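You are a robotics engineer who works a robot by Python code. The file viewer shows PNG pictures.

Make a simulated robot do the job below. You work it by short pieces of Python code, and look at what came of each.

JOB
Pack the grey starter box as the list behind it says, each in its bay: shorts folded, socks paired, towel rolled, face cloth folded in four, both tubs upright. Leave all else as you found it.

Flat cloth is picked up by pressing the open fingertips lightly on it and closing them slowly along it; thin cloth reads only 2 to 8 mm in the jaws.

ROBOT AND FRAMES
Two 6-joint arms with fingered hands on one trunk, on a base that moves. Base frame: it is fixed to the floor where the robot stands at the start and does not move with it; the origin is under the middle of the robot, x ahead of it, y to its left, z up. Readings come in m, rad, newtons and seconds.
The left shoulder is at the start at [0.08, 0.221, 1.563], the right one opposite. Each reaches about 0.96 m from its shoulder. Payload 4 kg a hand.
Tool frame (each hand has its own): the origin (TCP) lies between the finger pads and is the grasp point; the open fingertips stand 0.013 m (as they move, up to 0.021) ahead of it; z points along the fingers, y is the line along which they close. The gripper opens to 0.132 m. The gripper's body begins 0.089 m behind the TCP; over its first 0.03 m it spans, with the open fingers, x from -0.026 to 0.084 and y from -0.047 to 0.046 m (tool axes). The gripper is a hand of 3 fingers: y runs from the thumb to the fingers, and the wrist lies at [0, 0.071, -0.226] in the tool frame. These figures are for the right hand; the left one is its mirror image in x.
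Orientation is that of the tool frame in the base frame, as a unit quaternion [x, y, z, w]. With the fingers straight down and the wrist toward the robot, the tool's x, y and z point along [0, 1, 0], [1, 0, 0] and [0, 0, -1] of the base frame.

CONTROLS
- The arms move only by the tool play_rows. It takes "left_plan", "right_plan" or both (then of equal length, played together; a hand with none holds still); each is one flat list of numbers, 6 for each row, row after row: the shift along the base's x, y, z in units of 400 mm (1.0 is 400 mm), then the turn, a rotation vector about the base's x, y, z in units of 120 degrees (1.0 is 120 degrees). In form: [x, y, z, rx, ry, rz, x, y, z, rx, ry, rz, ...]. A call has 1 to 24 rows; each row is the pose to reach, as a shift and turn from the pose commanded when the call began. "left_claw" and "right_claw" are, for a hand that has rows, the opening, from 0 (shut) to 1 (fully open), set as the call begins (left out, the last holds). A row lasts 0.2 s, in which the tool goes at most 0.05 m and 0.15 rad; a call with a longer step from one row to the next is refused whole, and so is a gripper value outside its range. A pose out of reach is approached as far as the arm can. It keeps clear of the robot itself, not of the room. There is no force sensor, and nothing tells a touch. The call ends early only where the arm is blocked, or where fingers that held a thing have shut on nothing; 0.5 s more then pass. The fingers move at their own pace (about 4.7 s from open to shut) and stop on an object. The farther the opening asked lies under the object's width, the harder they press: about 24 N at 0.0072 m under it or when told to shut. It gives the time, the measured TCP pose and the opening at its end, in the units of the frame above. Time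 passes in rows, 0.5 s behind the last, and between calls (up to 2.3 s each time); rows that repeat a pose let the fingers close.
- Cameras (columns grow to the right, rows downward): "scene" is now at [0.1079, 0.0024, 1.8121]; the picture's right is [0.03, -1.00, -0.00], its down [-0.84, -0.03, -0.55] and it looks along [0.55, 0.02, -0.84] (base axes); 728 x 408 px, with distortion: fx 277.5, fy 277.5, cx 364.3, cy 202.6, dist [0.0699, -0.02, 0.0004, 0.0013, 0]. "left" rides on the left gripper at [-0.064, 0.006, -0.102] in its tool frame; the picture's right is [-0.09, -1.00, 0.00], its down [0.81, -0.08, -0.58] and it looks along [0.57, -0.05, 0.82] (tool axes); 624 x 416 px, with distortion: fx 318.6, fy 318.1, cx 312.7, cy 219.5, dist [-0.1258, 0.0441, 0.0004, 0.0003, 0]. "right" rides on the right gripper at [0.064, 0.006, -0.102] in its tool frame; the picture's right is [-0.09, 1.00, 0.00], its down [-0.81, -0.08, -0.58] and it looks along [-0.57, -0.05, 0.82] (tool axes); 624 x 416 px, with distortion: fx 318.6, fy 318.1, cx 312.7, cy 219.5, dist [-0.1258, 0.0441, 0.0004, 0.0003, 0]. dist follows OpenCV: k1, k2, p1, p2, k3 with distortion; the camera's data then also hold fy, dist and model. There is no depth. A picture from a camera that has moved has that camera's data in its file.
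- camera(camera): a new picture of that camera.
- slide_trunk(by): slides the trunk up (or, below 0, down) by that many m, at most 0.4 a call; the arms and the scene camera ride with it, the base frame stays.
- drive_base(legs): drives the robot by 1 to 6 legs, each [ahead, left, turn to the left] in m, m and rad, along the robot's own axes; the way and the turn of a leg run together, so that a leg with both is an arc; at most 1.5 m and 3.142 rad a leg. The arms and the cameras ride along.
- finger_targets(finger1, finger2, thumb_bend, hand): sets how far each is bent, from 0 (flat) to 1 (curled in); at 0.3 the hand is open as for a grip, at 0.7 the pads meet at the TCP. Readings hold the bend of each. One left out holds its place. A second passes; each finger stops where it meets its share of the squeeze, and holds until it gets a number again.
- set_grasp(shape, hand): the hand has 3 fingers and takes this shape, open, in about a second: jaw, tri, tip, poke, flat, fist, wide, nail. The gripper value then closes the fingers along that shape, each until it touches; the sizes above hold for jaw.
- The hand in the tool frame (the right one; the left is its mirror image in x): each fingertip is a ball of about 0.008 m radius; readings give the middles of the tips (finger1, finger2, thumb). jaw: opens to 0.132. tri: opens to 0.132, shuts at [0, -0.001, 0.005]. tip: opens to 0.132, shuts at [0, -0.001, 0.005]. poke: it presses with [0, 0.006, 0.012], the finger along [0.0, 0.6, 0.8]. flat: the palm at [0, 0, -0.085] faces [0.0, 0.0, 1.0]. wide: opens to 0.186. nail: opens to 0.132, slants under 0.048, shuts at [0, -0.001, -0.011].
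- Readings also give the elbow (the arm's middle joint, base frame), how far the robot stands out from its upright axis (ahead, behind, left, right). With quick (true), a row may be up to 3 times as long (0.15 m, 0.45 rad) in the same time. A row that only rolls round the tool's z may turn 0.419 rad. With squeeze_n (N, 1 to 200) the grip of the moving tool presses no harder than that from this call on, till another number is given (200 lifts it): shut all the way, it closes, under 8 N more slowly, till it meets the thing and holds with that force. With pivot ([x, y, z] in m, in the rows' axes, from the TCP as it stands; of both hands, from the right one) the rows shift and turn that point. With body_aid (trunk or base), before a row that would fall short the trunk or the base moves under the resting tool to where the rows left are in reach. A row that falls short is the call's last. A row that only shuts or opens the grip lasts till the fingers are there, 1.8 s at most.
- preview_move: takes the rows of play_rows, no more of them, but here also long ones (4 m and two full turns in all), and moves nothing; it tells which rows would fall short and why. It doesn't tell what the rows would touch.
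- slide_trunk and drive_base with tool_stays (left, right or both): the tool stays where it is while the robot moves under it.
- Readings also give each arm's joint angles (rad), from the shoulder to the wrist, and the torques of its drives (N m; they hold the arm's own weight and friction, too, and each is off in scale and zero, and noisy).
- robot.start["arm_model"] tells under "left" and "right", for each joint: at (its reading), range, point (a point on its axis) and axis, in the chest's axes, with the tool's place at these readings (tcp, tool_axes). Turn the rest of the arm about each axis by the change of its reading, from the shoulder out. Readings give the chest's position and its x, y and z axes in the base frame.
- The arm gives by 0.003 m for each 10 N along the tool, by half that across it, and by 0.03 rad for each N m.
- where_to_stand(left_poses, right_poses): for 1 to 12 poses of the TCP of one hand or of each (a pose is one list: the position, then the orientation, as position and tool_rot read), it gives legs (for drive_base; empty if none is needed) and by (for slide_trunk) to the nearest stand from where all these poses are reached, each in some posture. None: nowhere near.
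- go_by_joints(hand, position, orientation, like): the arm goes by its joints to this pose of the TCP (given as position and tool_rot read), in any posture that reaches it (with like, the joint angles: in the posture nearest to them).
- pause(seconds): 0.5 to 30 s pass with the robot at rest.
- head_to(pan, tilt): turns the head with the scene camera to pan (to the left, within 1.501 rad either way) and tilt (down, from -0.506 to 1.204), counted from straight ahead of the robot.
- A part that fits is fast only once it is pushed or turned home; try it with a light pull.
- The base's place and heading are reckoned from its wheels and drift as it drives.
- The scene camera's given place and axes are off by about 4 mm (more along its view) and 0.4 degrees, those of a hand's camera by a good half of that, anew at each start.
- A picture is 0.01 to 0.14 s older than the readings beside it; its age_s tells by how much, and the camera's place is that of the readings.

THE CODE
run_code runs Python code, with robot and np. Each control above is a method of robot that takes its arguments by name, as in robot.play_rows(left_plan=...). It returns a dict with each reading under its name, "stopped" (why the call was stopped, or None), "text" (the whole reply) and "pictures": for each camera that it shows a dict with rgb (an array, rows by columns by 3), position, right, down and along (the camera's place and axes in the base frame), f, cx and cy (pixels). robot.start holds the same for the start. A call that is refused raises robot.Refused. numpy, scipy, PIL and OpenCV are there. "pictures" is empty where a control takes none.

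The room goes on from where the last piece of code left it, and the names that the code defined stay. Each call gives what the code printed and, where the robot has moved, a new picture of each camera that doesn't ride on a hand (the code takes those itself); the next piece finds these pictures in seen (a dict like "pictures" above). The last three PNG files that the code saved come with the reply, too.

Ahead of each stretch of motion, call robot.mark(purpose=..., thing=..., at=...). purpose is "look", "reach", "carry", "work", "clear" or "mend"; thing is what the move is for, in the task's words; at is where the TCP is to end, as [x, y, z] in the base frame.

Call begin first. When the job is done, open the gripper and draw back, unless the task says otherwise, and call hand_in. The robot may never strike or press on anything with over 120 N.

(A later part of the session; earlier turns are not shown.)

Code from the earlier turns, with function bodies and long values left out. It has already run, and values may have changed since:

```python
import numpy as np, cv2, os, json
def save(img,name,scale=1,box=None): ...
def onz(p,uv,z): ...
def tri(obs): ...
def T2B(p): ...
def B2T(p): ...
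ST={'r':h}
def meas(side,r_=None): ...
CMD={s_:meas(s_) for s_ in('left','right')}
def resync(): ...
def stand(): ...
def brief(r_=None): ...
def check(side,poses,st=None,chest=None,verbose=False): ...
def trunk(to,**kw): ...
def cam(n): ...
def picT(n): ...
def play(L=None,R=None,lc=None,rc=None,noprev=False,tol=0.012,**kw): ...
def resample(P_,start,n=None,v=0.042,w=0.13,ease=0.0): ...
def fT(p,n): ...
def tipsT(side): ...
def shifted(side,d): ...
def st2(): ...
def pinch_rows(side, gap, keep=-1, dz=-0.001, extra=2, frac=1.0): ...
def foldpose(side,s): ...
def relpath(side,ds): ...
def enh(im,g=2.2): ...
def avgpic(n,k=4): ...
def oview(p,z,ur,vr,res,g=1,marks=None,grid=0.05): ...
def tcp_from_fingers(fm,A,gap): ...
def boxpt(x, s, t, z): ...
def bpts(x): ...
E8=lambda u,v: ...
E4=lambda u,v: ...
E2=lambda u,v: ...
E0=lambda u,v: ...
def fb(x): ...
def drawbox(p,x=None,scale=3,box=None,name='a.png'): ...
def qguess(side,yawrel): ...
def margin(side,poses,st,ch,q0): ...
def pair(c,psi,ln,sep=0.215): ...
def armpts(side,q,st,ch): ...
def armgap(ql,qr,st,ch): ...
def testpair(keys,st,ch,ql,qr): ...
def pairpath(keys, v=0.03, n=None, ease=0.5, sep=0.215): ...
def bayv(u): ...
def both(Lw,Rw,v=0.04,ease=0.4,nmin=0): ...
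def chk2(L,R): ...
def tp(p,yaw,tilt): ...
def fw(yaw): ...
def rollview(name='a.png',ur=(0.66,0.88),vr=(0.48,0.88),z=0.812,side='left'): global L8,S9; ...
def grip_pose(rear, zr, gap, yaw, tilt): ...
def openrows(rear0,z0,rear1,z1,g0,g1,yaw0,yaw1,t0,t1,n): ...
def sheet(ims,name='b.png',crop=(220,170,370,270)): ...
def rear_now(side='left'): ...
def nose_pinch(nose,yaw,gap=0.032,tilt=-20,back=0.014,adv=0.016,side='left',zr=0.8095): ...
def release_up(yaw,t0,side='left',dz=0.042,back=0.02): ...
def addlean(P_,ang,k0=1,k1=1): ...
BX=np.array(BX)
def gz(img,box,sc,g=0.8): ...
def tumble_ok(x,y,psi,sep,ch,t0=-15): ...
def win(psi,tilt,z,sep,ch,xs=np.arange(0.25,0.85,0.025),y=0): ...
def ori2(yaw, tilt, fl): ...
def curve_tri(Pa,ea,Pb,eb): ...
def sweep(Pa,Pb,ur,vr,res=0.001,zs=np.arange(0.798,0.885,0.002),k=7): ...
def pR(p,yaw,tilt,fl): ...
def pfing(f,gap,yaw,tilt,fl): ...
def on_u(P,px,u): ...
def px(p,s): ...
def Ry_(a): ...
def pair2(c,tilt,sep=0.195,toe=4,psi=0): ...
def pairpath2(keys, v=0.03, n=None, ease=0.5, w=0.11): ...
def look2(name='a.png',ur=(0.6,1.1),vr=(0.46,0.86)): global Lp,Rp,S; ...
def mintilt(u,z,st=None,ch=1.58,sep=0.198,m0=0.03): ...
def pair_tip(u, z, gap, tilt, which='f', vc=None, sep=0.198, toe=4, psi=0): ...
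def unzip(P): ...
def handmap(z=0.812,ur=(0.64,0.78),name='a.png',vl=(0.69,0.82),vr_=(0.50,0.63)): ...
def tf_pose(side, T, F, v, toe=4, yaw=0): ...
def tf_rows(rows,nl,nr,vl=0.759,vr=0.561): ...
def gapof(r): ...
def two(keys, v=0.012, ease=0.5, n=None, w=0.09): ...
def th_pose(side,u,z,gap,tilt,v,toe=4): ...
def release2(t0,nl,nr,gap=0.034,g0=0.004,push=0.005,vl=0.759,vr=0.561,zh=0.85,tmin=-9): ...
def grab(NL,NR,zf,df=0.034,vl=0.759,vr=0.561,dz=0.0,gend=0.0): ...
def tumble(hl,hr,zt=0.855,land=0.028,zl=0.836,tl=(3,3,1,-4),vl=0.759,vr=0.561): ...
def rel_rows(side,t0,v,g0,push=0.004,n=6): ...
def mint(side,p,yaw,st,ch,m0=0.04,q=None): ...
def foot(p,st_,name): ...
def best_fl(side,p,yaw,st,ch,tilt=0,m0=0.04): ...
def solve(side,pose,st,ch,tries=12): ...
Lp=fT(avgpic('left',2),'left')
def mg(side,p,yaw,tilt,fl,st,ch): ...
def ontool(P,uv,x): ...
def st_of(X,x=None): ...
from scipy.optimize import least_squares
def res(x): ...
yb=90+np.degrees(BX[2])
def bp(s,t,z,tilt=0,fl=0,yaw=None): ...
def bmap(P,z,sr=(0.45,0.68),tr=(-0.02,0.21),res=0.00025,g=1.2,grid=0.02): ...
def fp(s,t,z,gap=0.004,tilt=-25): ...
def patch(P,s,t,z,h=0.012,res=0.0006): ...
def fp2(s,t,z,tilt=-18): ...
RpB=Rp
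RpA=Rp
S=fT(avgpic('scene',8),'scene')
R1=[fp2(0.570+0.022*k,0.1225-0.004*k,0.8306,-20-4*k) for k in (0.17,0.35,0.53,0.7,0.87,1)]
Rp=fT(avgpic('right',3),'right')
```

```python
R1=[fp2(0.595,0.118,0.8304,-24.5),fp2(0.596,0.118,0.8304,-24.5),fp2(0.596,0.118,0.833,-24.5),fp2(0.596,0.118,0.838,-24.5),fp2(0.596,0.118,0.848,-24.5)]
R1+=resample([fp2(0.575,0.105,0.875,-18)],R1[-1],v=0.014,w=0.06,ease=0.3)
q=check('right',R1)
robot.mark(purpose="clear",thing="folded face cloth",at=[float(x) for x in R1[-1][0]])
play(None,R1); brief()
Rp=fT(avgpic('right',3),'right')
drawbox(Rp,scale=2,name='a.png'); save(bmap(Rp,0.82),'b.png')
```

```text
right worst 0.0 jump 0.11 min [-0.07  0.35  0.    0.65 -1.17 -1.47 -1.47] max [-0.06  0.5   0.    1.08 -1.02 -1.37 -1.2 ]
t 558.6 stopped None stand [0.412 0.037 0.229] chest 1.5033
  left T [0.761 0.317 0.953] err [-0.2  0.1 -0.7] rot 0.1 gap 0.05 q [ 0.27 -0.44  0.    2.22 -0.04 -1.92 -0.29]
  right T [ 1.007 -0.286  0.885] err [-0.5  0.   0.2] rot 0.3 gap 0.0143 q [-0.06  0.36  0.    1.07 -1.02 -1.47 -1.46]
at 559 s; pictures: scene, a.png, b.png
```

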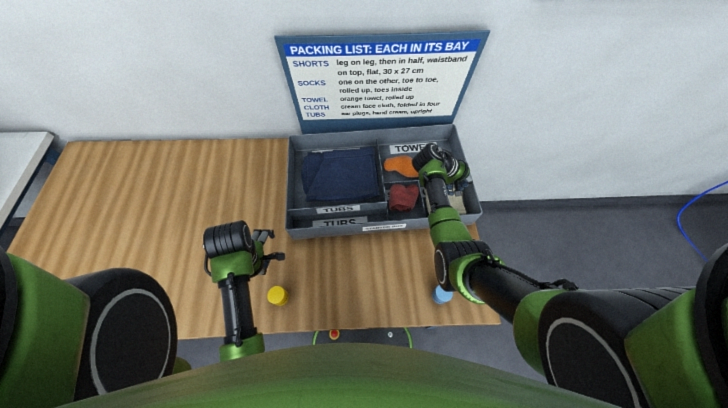

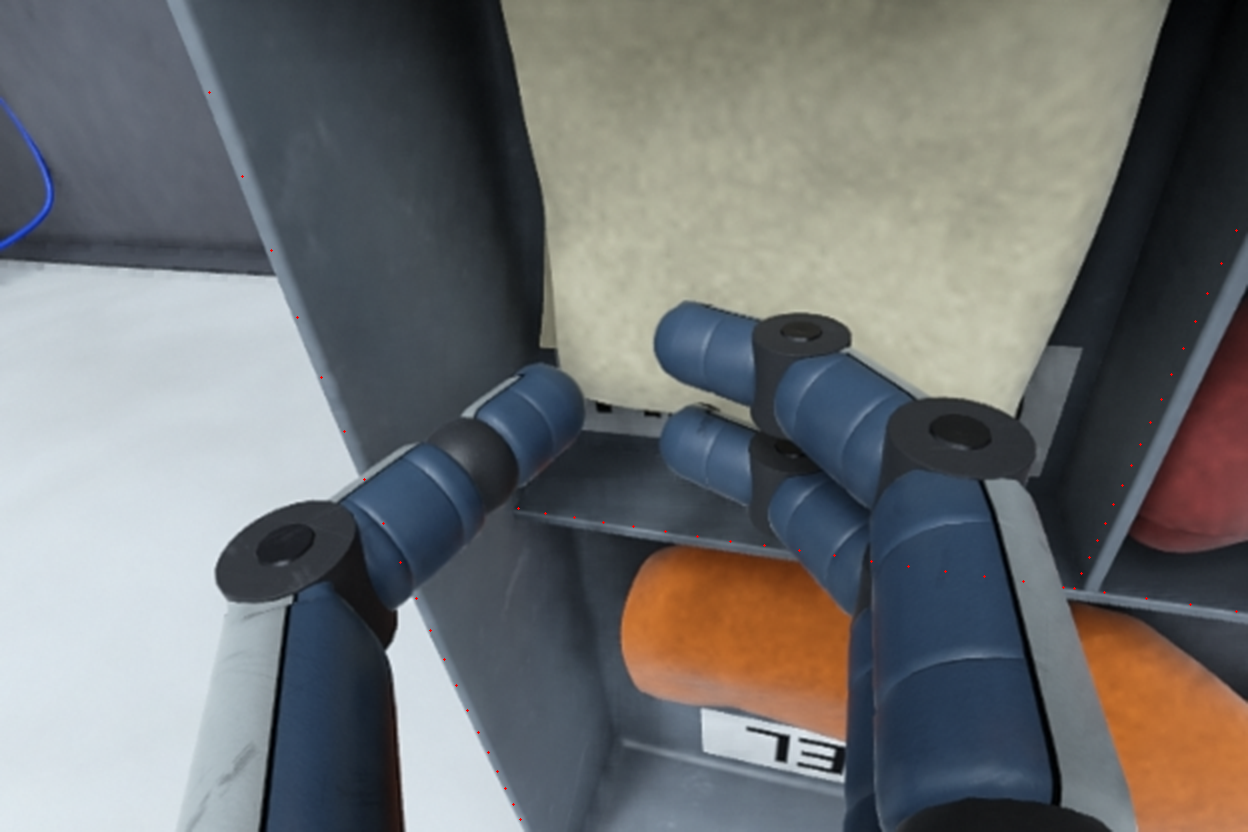

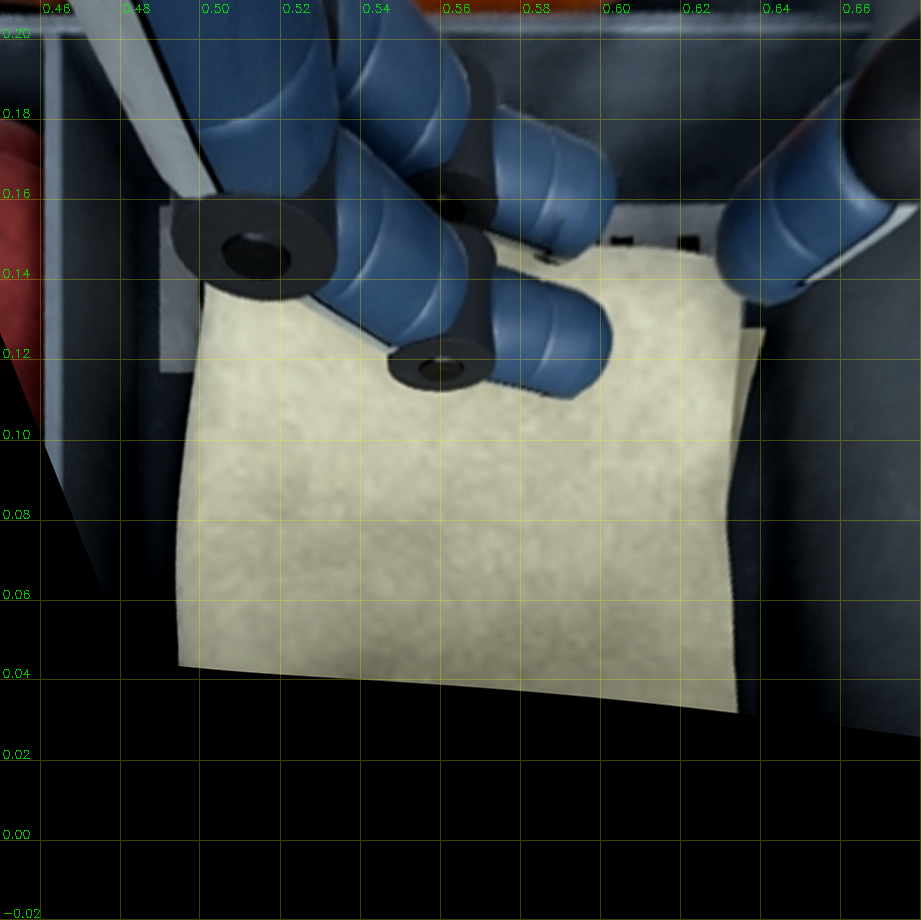

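```python
S1=S; S=fT(avgpic('scene',8),'scene')
save(np.hstack([gz(S['rgb'],(256,275,296,315),14),gz(S['rgb'],(423,273,463,313),14)]),'a.png')
save(np.hstack([gz(S1['rgb'],(263,278,303,318),14),gz(S1['rgb'],(417,278,457,318),14)]),'b.png')
print(S['position'],S1['position'])
```

```text
[0.508 0.037 1.742] [0.508 0.037 1.819]
at 559 s; pictures: a.png, b.png
```

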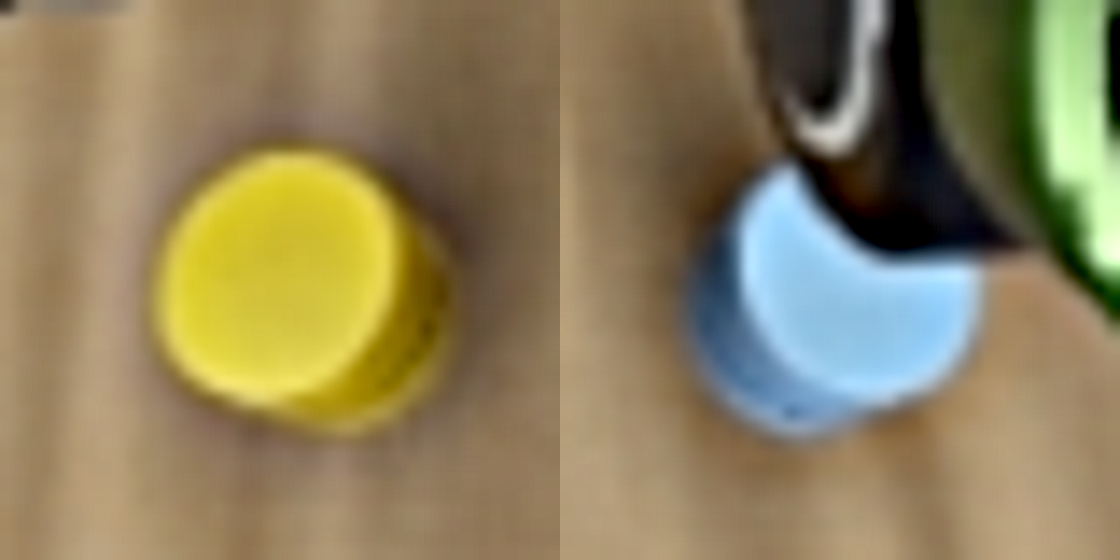

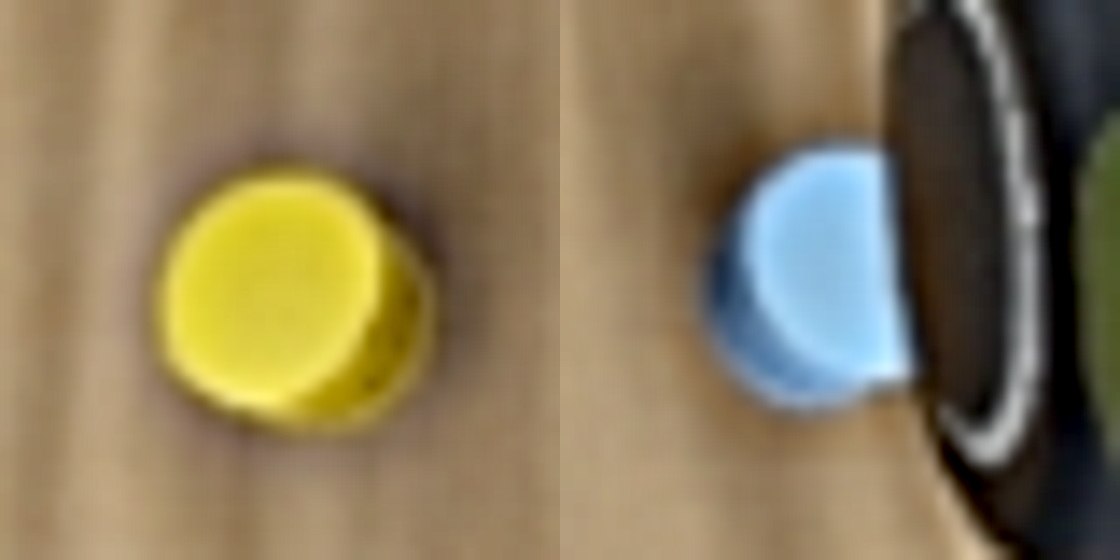

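```python
def fitcyl(P,top,bot,x0,zb=0.801):
    def res(x):
        return np.array([np.linalg.norm(onz(P,np.array(p),zb+x[3])[:2]-x[:2])-x[2] for p in top]+[np.linalg.norm(onz(P,np.array(p),zb)[:2]-x[:2])-x[2] for p in bot])
    f=least_squares(res,x0); return f.x,np.round(f.fun*1000,1)
c=lambda o,pts,dx=0:[(o[0]+(x-dx)/14-0.5,o[1]+y/14-0.5) for x,y in pts]
print(fitcyl(S,c((256,275),[(157,300),(200,190),(290,148),(370,183),(398,260),(355,355),(260,407),(185,375)]),c((256,275),[(452,310),(420,395),(335,438)]),[0.65,0.3,0.025,0.06]))
print(fitcyl(S,c((423,273),[(738,250),(765,175),(780,355),(870,408),(950,375),(980,300)],560),c((423,273),[(688,310),(720,395),(800,438)],560),[0.65,-0.2,0.025,0.06]))
print(fitcyl(S1,c((263,278),[(158,305),(200,205),(285,172),(355,200),(382,270),(340,365),(260,413),(185,385)]),c((263,278),[(436,315),(405,395),(330,436)]),[0.65,0.3,0.025,0.06]))
```

```text
(array([0.647, 0.301, 0.026, 0.055]), array([-0.9,  0.3,  0.7, -0.1,  0. , -0.5,  0.7, -0.3, -1. ,  0.7,  0.4]))
(array([ 0.659, -0.212,  0.026,  0.053]), array([-0.3,  1.1, -0.9,  0.8, -0.2, -0.5, -0.9,  0.6,  0.4]))
(array([0.646, 0.3  , 0.026, 0.059]), array([-0.8,  0.5, -0. ,  0.1, -0. , -0.8,  1. ,  0.2, -0. ,  0.3, -0.4]))
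at 559 s; pictures: none, as the robot has not moved
```

```python
st=stand(); Y=np.array([0.647,0.301]); B=np.array([0.659,-0.212])
for ch in (1.58,1.57,1.56):
    print(ch,'yel',[mg('left',p,yb,0,0,st,ch) for p in([*Y,0.844],[*Y,0.91],[0.72,0.28,0.95],boxpt(BX,0.11,0.037,0.96),boxpt(BX,0.11,0.037,0.848))],
       'blue',[mg('right',p,yb,0,0,st,ch) for p in([*B,0.844],[*B,0.91],[0.75,-0.15,0.96],boxpt(BX,0.265,0.037,0.96),boxpt(BX,0.265,0.037,0.848))])
```

```text
1.58 yel [0.37, 0.22, 0.24, 0.46, 0.35] blue [0.56, 0.48, 0.21, 0.13, 0.13]
1.57 yel [0.34, 0.2, 0.22, 0.44, 0.37] blue [0.57, 0.46, 0.18, 0.11, 0.17]
1.56 yel [0.32, 0.17, 0.2, 0.42, 0.39] blue [0.57, 0.44, 0.16, 0.08, 0.2]
at 559 s; pictures: none, as the robot has not moved
```

```python
robot.mark(purpose="reach",thing="ear plug tub (left hand) and hand cream tub (right hand)",at=[float(x) for x in T2B([*Y,0.844])])
trunk(1.575); cam('right'); resync(); brief()
Lw=[pR([0.715,0.31,0.975],48,16,16),pR([0.652,0.301,0.915],yb,0,2)]
Rw=[pR([0.86,-0.26,0.965],yb,-6,0),pR([0.70,-0.218,0.935],yb,0,0),pR([0.662,-0.212,0.915],yb,0,0)]
n=max(len(resample(Lw,CMD['left'],v=0.035,w=0.125,ease=0.3)),len(resample(Rw,CMD['right'],v=0.035,w=0.12,ease=0.7)))
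L1=resample(Lw,CMD['left'],n=n,v=0.035,w=0.125,ease=0.3); R1=resample(Rw,CMD['right'],n=n,v=0.035,w=0.12,ease=0.7)
chk2(L1,R1); ql=check('left',L1); assert ql[:,5].min()>-1.985
play(L1,R1,0.082/0.132,0.082/0.132); brief()
Lp=fT(avgpic('left',3),'left'); Rp=fT(avgpic('right',3),'right'); S=fT(avgpic('scene',8),'scene')
save(gz(Lp['rgb'],(0,0,624,416),2),'a.png'); save(gz(Rp['rgb'],(0,0,624,416),2),'b.png'); drawbox(S,scale=6,box=(280,125,490,255),name='c.png')
```

```text
t 560.0 stopped None stand [0.412 0.037 0.229] chest 1.5747
  left T [0.761 0.317 1.024] err [0. 0. 0.] rot 0.0 gap 0.05 q [ 0.27 -0.44  0.    2.22 -0.04 -1.92 -0.29]
  right T [ 1.007 -0.286  0.956] err [0. 0. 0.] rot 0.0 gap 0.0143 q [-0.06  0.36  0.    1.07 -1.02 -1.47 -1.46]
left worst 0.0 jump 0.1 min [ 0.29 -0.52  0.    1.94 -0.   -1.95 -0.23] max [ 0.67 -0.45  0.    2.22  0.6  -1.78  1.01]
right worst 0.0 jump 0.1 min [-0.26 -0.56  0.    1.13 -1.01 -1.58 -1.65] max [-0.05  0.32  0.    1.98 -0.69 -1.48 -1.34]
arm gap 0.256 rows 17
left worst 0.0 jump 0.1 min [ 0.29 -0.52  0.    1.94 -0.   -1.95 -0.23] max [ 0.67 -0.45  0.    2.22  0.6  -1.78  1.01]
left hand would fall short: row 5, 6, 7, 8, 9, 10, 11, 12, 13, 14, 15, 16, 17 (row 5: the arm would meet the robot's body; short by 0.005 m and 0.07 rad; the last pose is in reach with the trunk moved by -0.75 m; with body_aid the robot looks for a place from which the rows are in reach)
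left fingertips at the last pose, as now bent (base frame): [[0.525, 0.523, 0.911], [0.503, 0.513, 0.91], [0.542, 0.456, 0.912]]
right fingertips at the last pose, as now bent (base frame): [[0.679, 0.01, 0.911], [0.701, 0.02, 0.911], [0.702, -0.013, 0.912]]
Traceback (most recent call last):
  File "code255", line 8, in <module>
    play(L1,R1,0.082/0.132,0.082/0.132); brief()
    ~~~~^^^^^^^^^^^^^^^^^^^^^^^^^^^^^^^
  File "code16", line 25, in play
    if not noprev: assert prev(L,R),'preview short'
                          ~~~~^^^^^
AssertionError: preview short
at 560 s; pictures: scene
```

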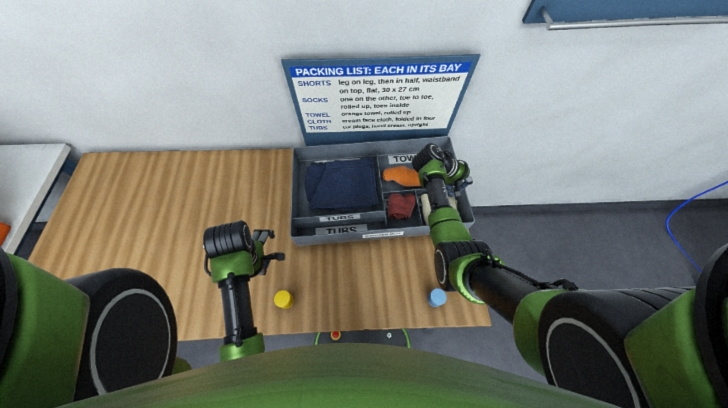

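```python
yl=yb-180
Lw=[pR([0.715,0.31,0.975],-42,16,-15),pR([0.652,0.301,0.915],yl,0,0)]
n=max(len(resample(Lw,CMD['left'],v=0.035,w=0.125,ease=0.3)),len(resample(Rw,CMD['right'],v=0.035,w=0.12,ease=0.7)))
L1=resample(Lw,CMD['left'],n=n,v=0.035,w=0.125,ease=0.3); R1=resample(Rw,CMD['right'],n=n,v=0.035,w=0.12,ease=0.7)
chk2(L1,R1); ql=check('left',L1); assert ql[:,5].min()>-1.985
print([mg('left',p,yl,0,0,st,1.575) for p in([*Y,0.844],[*Y,0.91],[0.72,0.28,0.95],boxpt(BX,0.11,0.037,0.96),boxpt(BX,0.11,0.037,0.848))])
play(L1,R1,0.082/0.132,0.082/0.132); brief()
Lp=fT(avgpic('left',3),'left'); Rp=fT(avgpic('right',3),'right'); S=fT(avgpic('scene',8),'scene')
save(gz(Lp['rgb'],(0,0,624,416),2),'a.png'); save(gz(Rp['rgb'],(0,0,624,416),2),'b.png'); drawbox(S,scale=6,box=(280,125,490,255),name='c.png')
```

```text
left worst 0.0 jump 0.09 min [-0.17 -0.56  0.    1.96 -0.67 -1.91 -1.26] max [ 0.26 -0.45  0.    2.22 -0.09 -1.61 -0.35]
right worst 0.0 jump 0.11 min [-0.26 -0.56  0.    1.14 -1.   -1.58 -1.65] max [-0.05  0.31  0.    1.98 -0.69 -1.48 -1.34]
arm gap 0.248 rows 15
left worst 0.0 jump 0.09 min [-0.17 -0.56  0.    1.96 -0.67 -1.91 -1.26] max [ 0.26 -0.45  0.    2.22 -0.09 -1.61 -0.35]
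[0.54, 0.4, 0.23, 0.11, 0.3]
t 563.5 stopped None stand [0.412 0.037 0.229] chest 1.5744
  left T [0.651 0.302 0.916] err [-1.3  0.7  1.2] rot 0.3 gap 0.0829 q [-0.16 -0.55  0.    1.96 -0.67 -1.6  -1.27]
  right T [ 0.662 -0.212  0.916] err [-0.1 -0.5  1.5] rot 0.3 gap 0.0819 q [-0.25 -0.56  0.    1.96 -0.69 -1.54 -1.35]
at 564 s; pictures: scene, a.png, b.png, c.png
```

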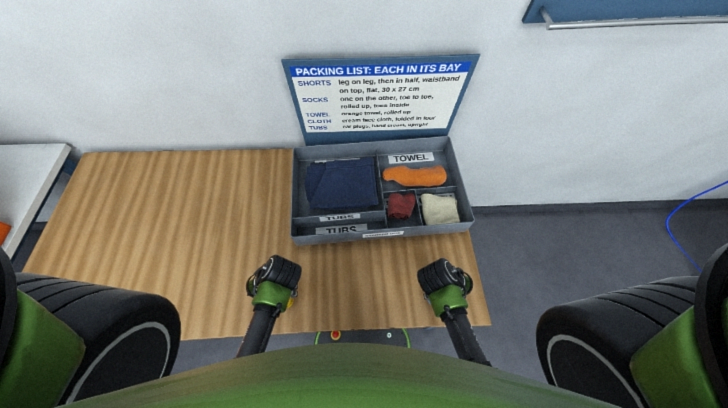

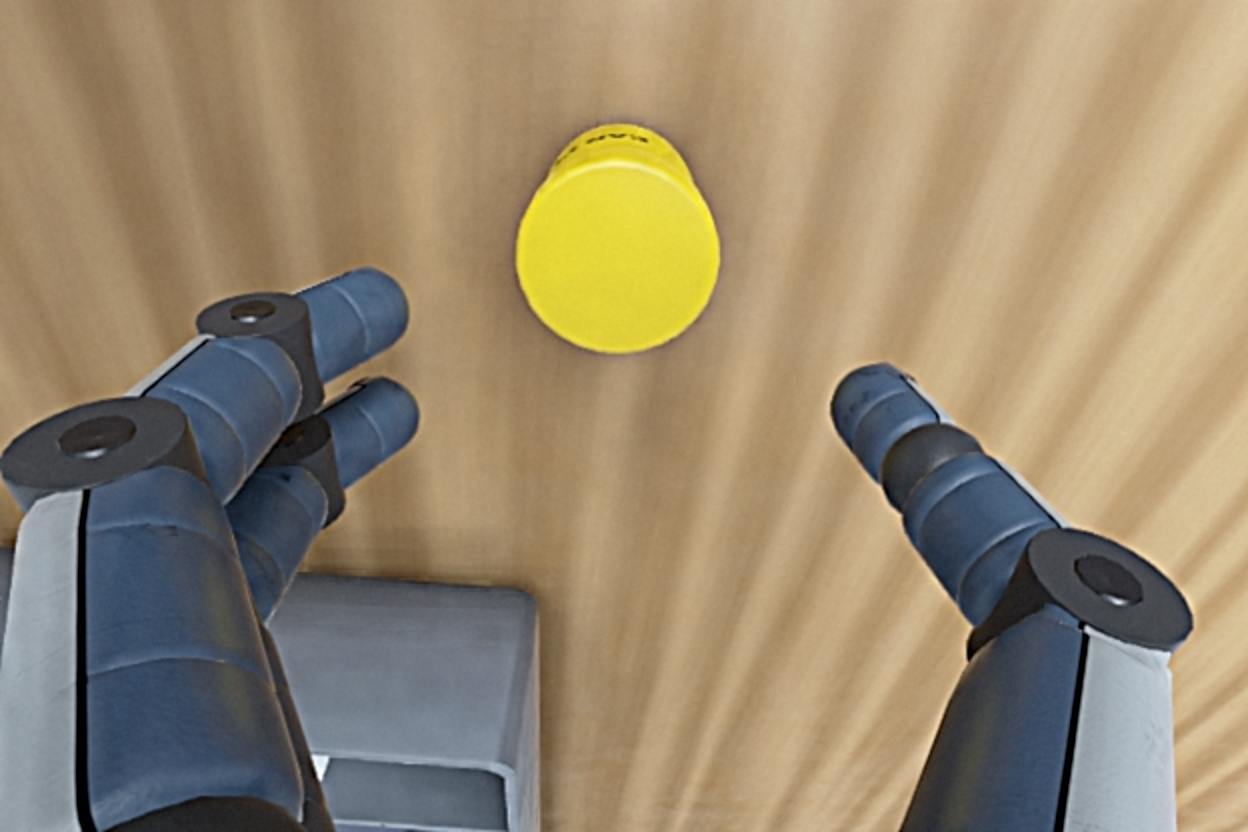

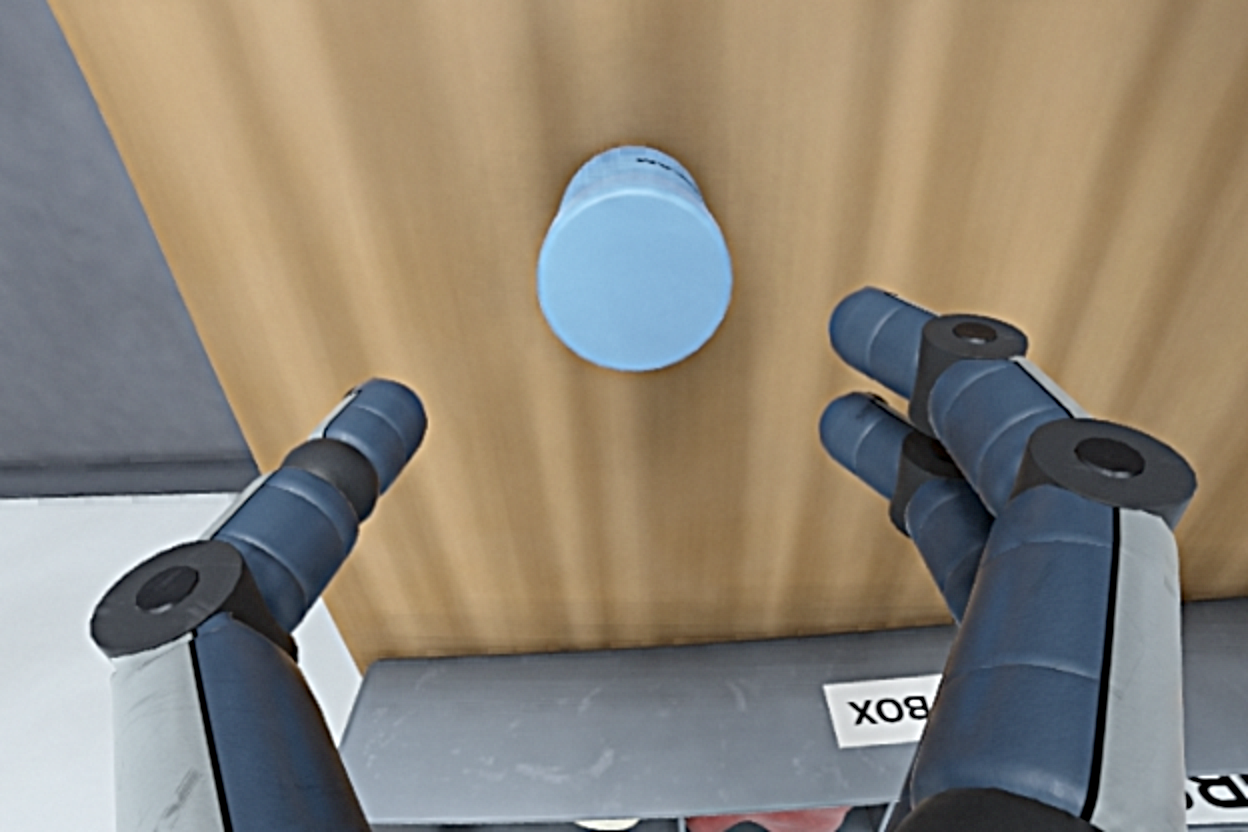

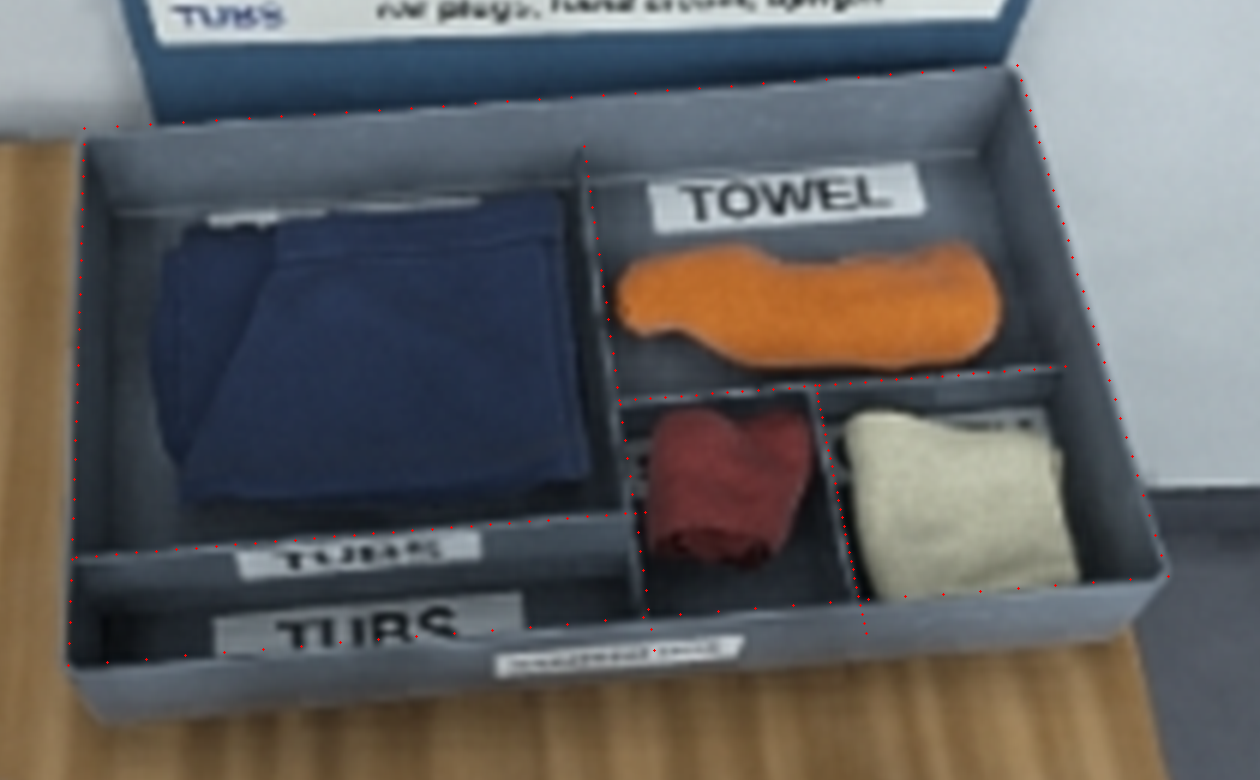

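```python
h=lambda pts:[(x/2-0.5,y/2-0.5) for x,y in pts]
fy=fitcyl(Lp,h([(517,255),(545,322),(620,352),(690,325),(719,255),(695,190),(620,162),(550,185)]),h([(620,124),(570,145),(668,145)]),[0.647,0.301,0.026,0.055])
fb=fitcyl(Rp,h([(538,278),(565,340),(635,371),(705,342),(732,278),(706,216),(635,189),(566,215)]),h([(632,146),(583,167),(682,167)]),[0.659,-0.212,0.026,0.055])
print(fy,fb)
```

```text
(array([0.646, 0.298, 0.026, 0.051]), array([ 0.2,  0. , -0.2,  0.1,  0. ,  0.7, -0.5,  0. ,  0.6, -0.2, -0.8])) (array([ 0.66 , -0.211,  0.026,  0.055]), array([ 0.2, -0.5,  0.2,  0.1,  0.1,  0.2, -0.2,  0.2,  0.4, -0. , -0.7]))
at 564 s; pictures: none, as the robot has not moved
```

```python
Y=fy[0][:2]; B=fb[0][:2]
L1=resample([pR([*Y,0.875],yl,0,0),pR([*Y,0.839],yl,0,0)],CMD['left'],n=6,v=0.02,ease=0.7); R1=resample([pR([*B,0.875],yb,0,0),pR([*B,0.839],yb,0,0)],CMD['right'],n=6,v=0.02,ease=0.7)
chk2(L1,R1); play(L1,R1,0.07/0.132,0.07/0.132)
r=play([L1[-1]]*3,[R1[-1]]*3,0,0,squeeze_n=12); brief(); print(r['text'][:900])
Lp=fT(avgpic('left',3),'left'); Rp=fT(avgpic('right',3),'right')
save(np.hstack([Lp['rgb'],Rp['rgb']]),'a.png')
```

```text
left worst 0.0 jump 0.06 min [-0.2  -0.55  0.    1.69 -0.67 -1.6  -1.24] max [-0.18 -0.5   0.    1.94 -0.66 -1.47 -1.11]
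right worst 0.0 jump 0.06 min [-0.26 -0.56  0.    1.69 -0.7  -1.53 -1.33] max [-0.26 -0.49  0.    1.94 -0.69 -1.39 -1.21]
arm gap 0.245 rows 6
t 568.0 stopped None stand [0.412 0.037 0.229] chest 1.5743
  left T [0.645 0.3   0.84 ] err [-0.5  1.4  1.1] rot 0.3 gap 0.0416 q [-0.18 -0.49  0.    1.69 -0.67 -1.45 -1.13]
  right T [ 0.661 -0.212  0.84 ] err [ 0.4 -0.3  0.8] rot 0.3 gap 0.0405 q [-0.26 -0.48  0.    1.68 -0.7  -1.38 -1.21]
t: 568.0
left_position: [0.5224, 0.4833, 0.8401]
left_tool_rot: [0.979, 0.204, 0.001, 0.002]
left_finger_gap: 0.0416
left_shape: jaw
left_bend: [0.57, 0.58, 0.57]
left_fingertips: [[-0.0121, 0.0284, 0.0059], [0.0114, 0.0281, 0.005], [-0.0002, -0.0279, 0.0032]]
left_joint angles: [-0.182, -0.487, 0.0, 1.688, -0.67, -1.454, -1.126]
left_joint torques: [-1.3, -0.96, 1.47, 2.65, -0.88, -0.44, -0.23]
left_elbow: [0.248, 0.378, 1.225]
right_position: [0.6939, 0.0015, 0.8398]
right_tool_rot: [-0.205, 0.979, 0.0, 0.003]
right_finger_gap: 0.0405
right_shape: jaw
right_bend: [0.57, 0.59, 0.57]
right_fingertips: [[0.0127, 0.0294, 0.0047], [-0.0117, 0.027, 0.0055], [0.0, -0.0288, 0.0045]]
right_joint angles: [-0.255, -0.483, 0.0, 1.682, -0.705, -1.382, -1.21]
right_joint torques: [2.02, -1.15, 0.67, 6.01, -0.68, -0.32, 0.11]
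right_elbow: [0.407, -0.099, 1.225]
left joints allow a turn about the tool
at 568 s; pictures: scene, a.png
```

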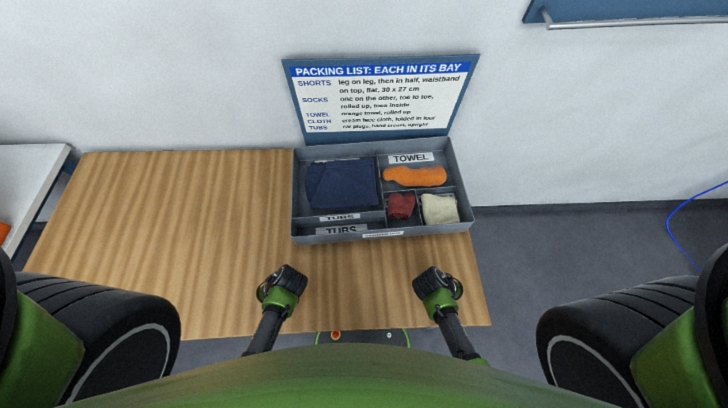

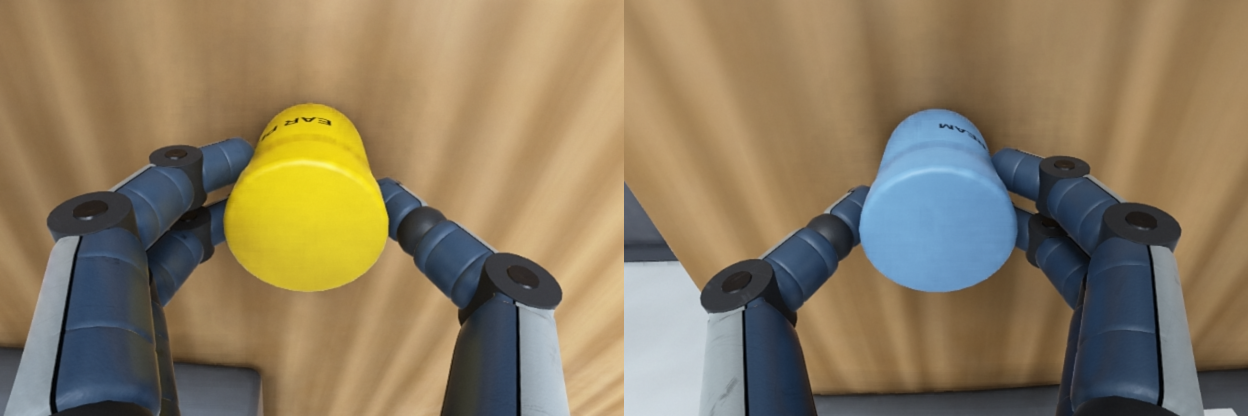

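```python
def bl(s,t,z): return pR(boxpt(BX,s,t,z),yl,0,0)
Lw=[pR([Y[0]+0.004,Y[1]-0.002,0.875],yl,0,0),pR([0.72,0.26,0.945],yl,0,0),bl(0.095,-0.03,0.962),bl(0.10,0.036,0.96)]
Rw=[pR([B[0]+0.004,B[1],0.875],yb,0,0),pR([0.72,-0.20,0.94],yb,0,0),bp(0.47,-0.08,0.96)]
n=len(resample(Lw,CMD['left'],v=0.032,ease=0.9))
L1=resample(Lw,CMD['left'],n=n,v=0.032,ease=0.9); R1=resample(Rw,CMD['right'],n=n,v=0.032,ease=0.9); chk2(L1,R1)
robot.mark(purpose="carry",thing="ear plug tub to the TUBS bay",at=[float(x) for x in bl(0.10,0.0375,0.844)[0]])
play(L1,R1); brief()
Lp=fT(avgpic('left',3),'left'); Rp=fT(avgpic('right',3),'right')
drawbox(Lp,scale=2,name='a.png'); drawbox(Rp,scale=2,name='b.png')
```

```text
left worst 0.0 jump 0.08 min [-0.39 -0.52  0.    1.51 -0.67 -1.94 -1.27] max [-0.2   0.11  0.    1.93 -0.65 -1.48 -1.12]
right worst 0.0 jump 0.05 min [-0.26 -0.52  0.    1.7  -0.7  -1.7  -1.54] max [-0.21 -0.18  0.    1.95 -0.69 -1.4  -1.21]
arm gap 0.129 rows 16
t 572.5 stopped None stand [0.412 0.037 0.229] chest 1.5743
  left T [0.89  0.193 0.961] err [-0.4  0.9  0.5] rot 0.2 gap 0.0414 q [-0.33  0.12  0.    1.51 -0.66 -1.88 -1.27]
  right T [ 0.813 -0.189  0.961] err [ 0.7 -0.4  0.6] rot 0.2 gap 0.0405 q [-0.21 -0.18  0.    1.82 -0.7  -1.69 -1.54]
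at 573 s; pictures: scene, a.png, b.png
```

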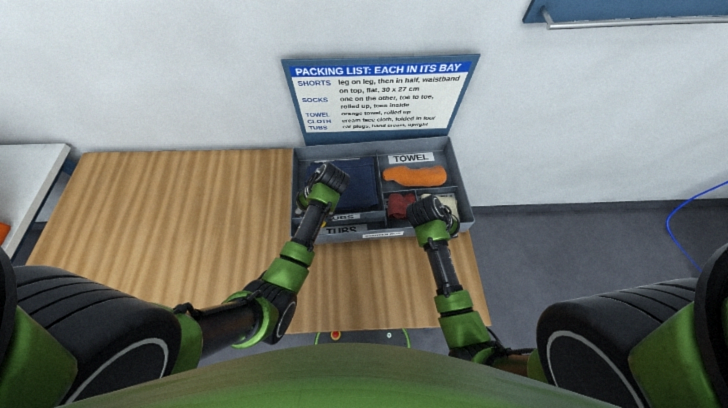

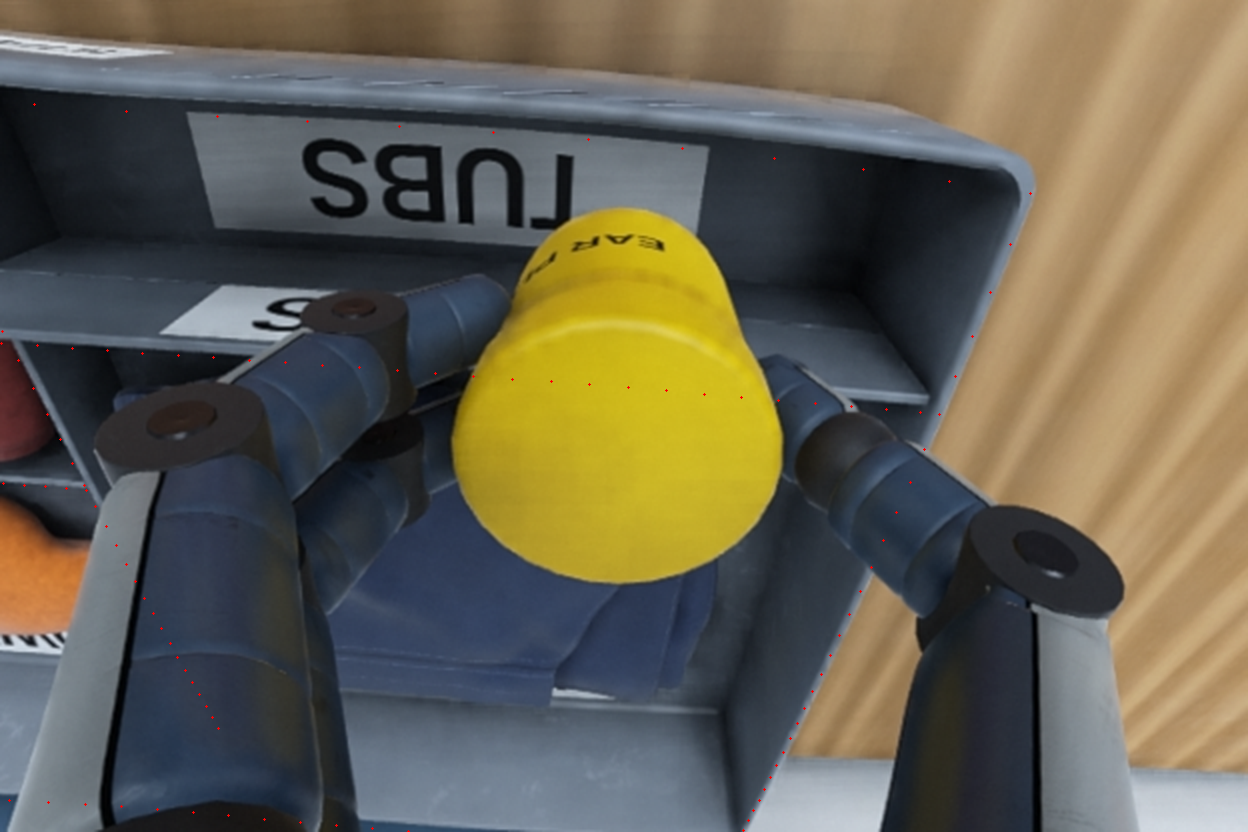

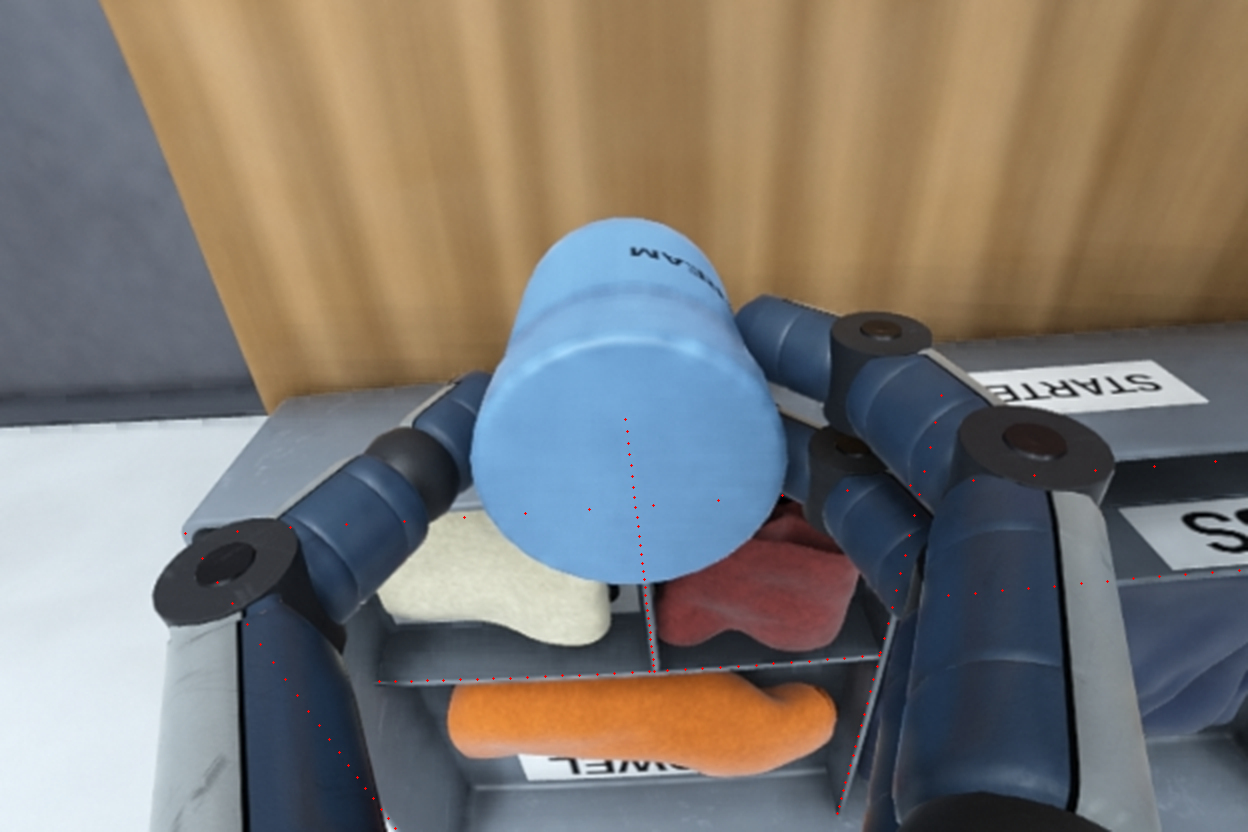

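```python
for nm,uv,z in(('rim in',(220,105),0.8965),('rim in',(590,124),0.8965),('rim in',(775,141),0.8965),('div top',(200,337),0.888),('div top',(880,390),0.888),('div base',(300,252),0.805),('div base',(800,289),0.805),('left base',(868,230),0.805)):
    print(nm,st_of(onz(Lp,np.array(uv)/2-0.5,z)))
zl=B2T(meas('left')[0])[2]
f=fitcyl(Lp,h([(453,440),(500,545),(620,583),(738,540),(783,440),(735,355),(620,320),(505,352)]),h([(622,208),(560,230),(685,230)]),[0.89,0.193,0.026,0.053],zb=zl-0.039)
print(f,st_of(f[0][:2]),st_of(B2T(meas('left')[0])))
zr=B2T(meas('right')[0])[2]
f=fitcyl(Rp,h([(472,455),(520,548),(630,583),(742,545),(787,455),(742,372),(628,340),(518,372)]),h([(628,218),(565,240),(690,240)]),[0.813,-0.189,0.026,0.053],zb=zr-0.039)
print(f,st_of(f[0][:2]),st_of(B2T(meas('right')[0])))
```

```text
rim in [ 0.201 -0.002]
rim in [ 0.112 -0.003]
rim in [ 0.067 -0.004]
div top [0.23  0.066]
div top [0.016 0.067]
div base [0.234 0.068]
div base [0.023 0.067]
left base [0.002 0.039]
(array([0.891, 0.191, 0.027, 0.055]), array([-0.1,  0.4,  0. , -0.4,  0.1,  0.4, -0.2,  0.1,  0.6, -0.6, -0.2])) [0.101 0.037] [0.099 0.036]
(array([ 0.813, -0.189,  0.026,  0.059]), array([ 0.2, -0. , -0.1, -0.1,  0.3,  0.3, -0.6,  0.2,  0.4, -0.1, -0.5])) [ 0.471 -0.079] [ 0.47  -0.079]
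at 573 s; pictures: none, as the robot has not moved
```

```python
L1=resample([bl(0.10,0.031,0.945),bl(0.10,0.031,0.8435)],CMD['left'],v=0.02,ease=0.9); check('left',L1); print(len(L1))
play(L1,None); brief()
Lp=fT(avgpic('left',3),'left'); save(gz(Lp['rgb'],(0,0,624,416),2),'a.png'); print(st_of(B2T(meas('left')[0])))
```

```text
left worst 0.0 jump 0.08 min [-0.34  0.1   0.    1.07 -0.66 -1.88 -1.26] max [-0.33  0.18  0.    1.5  -0.62 -1.59 -1.04]
9
t 574.7 stopped None stand [0.412 0.037 0.229] chest 1.5743
  left T [0.885 0.192 0.845] err [-0.4  1.   1.3] rot 0.2 gap 0.0414 q [-0.33  0.19  0.    1.07 -0.62 -1.58 -1.05]
  right T [ 0.813 -0.188  0.961] err [ 0.7 -0.3  0.6] rot 0.2 gap 0.0409 q [-0.21 -0.18  0.    1.82 -0.7  -1.69 -1.54]
[0.099 0.031]
at 575 s; pictures: scene, a.png
```

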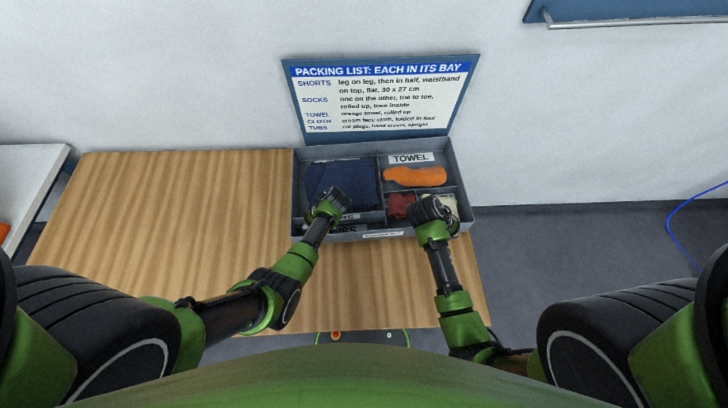

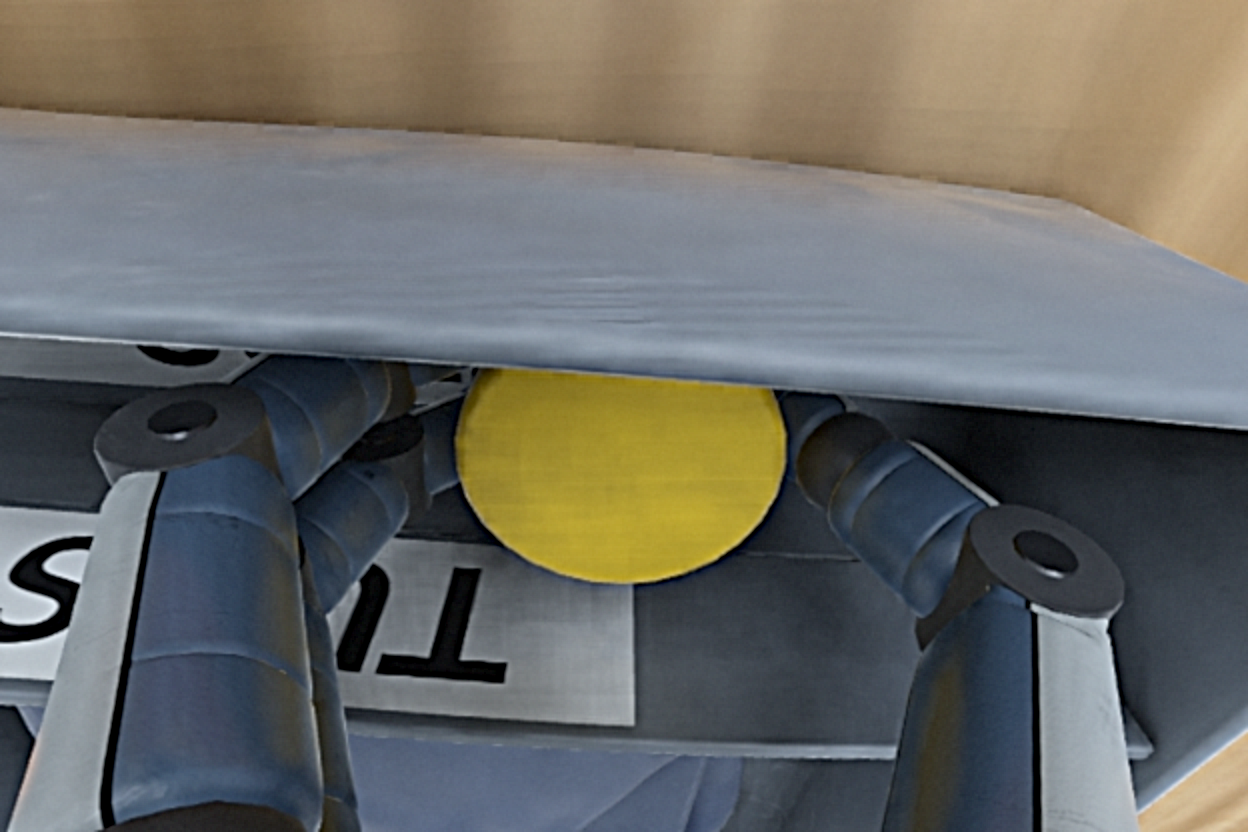

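```python
L1=[bl(0.10,0.031,0.8438)]*3+resample([bl(0.10,0.031,0.955)],bl(0.10,0.031,0.8438),v=0.025,ease=0.8); check('left',L1); print(len(L1))
robot.mark(purpose="clear",thing="ear plug tub",at=[float(x) for x in L1[-1][0]])
play(L1[:3],None,0.068/0.132); print(ST['r']['left_finger_gap']); assert ST['r']['left_finger_gap']>0.062
play(L1[3:],None); brief()
LpA=fT(avgpic('left',3),'left'); save(gz(LpA['rgb'],(0,0,624,416),2),'a.png')
```

```text
left worst 0.0 jump 0.09 min [-0.34  0.1   0.    1.07 -0.66 -1.88 -1.26] max [-0.34  0.18  0.    1.51 -0.62 -1.59 -1.04]
10
0.067
t 578.1 stopped None stand [0.412 0.037 0.229] chest 1.5743
  left T [0.884 0.193 0.956] err [-0.8  1.4  0.8] rot 0.2 gap 0.067 q [-0.33  0.1   0.    1.51 -0.66 -1.87 -1.26]
  right T [ 0.813 -0.188  0.961] err [ 0.8 -0.3  0.6] rot 0.2 gap 0.0409 q [-0.21 -0.18  0.    1.82 -0.7  -1.69 -1.54]
at 578 s; pictures: scene, a.png
```

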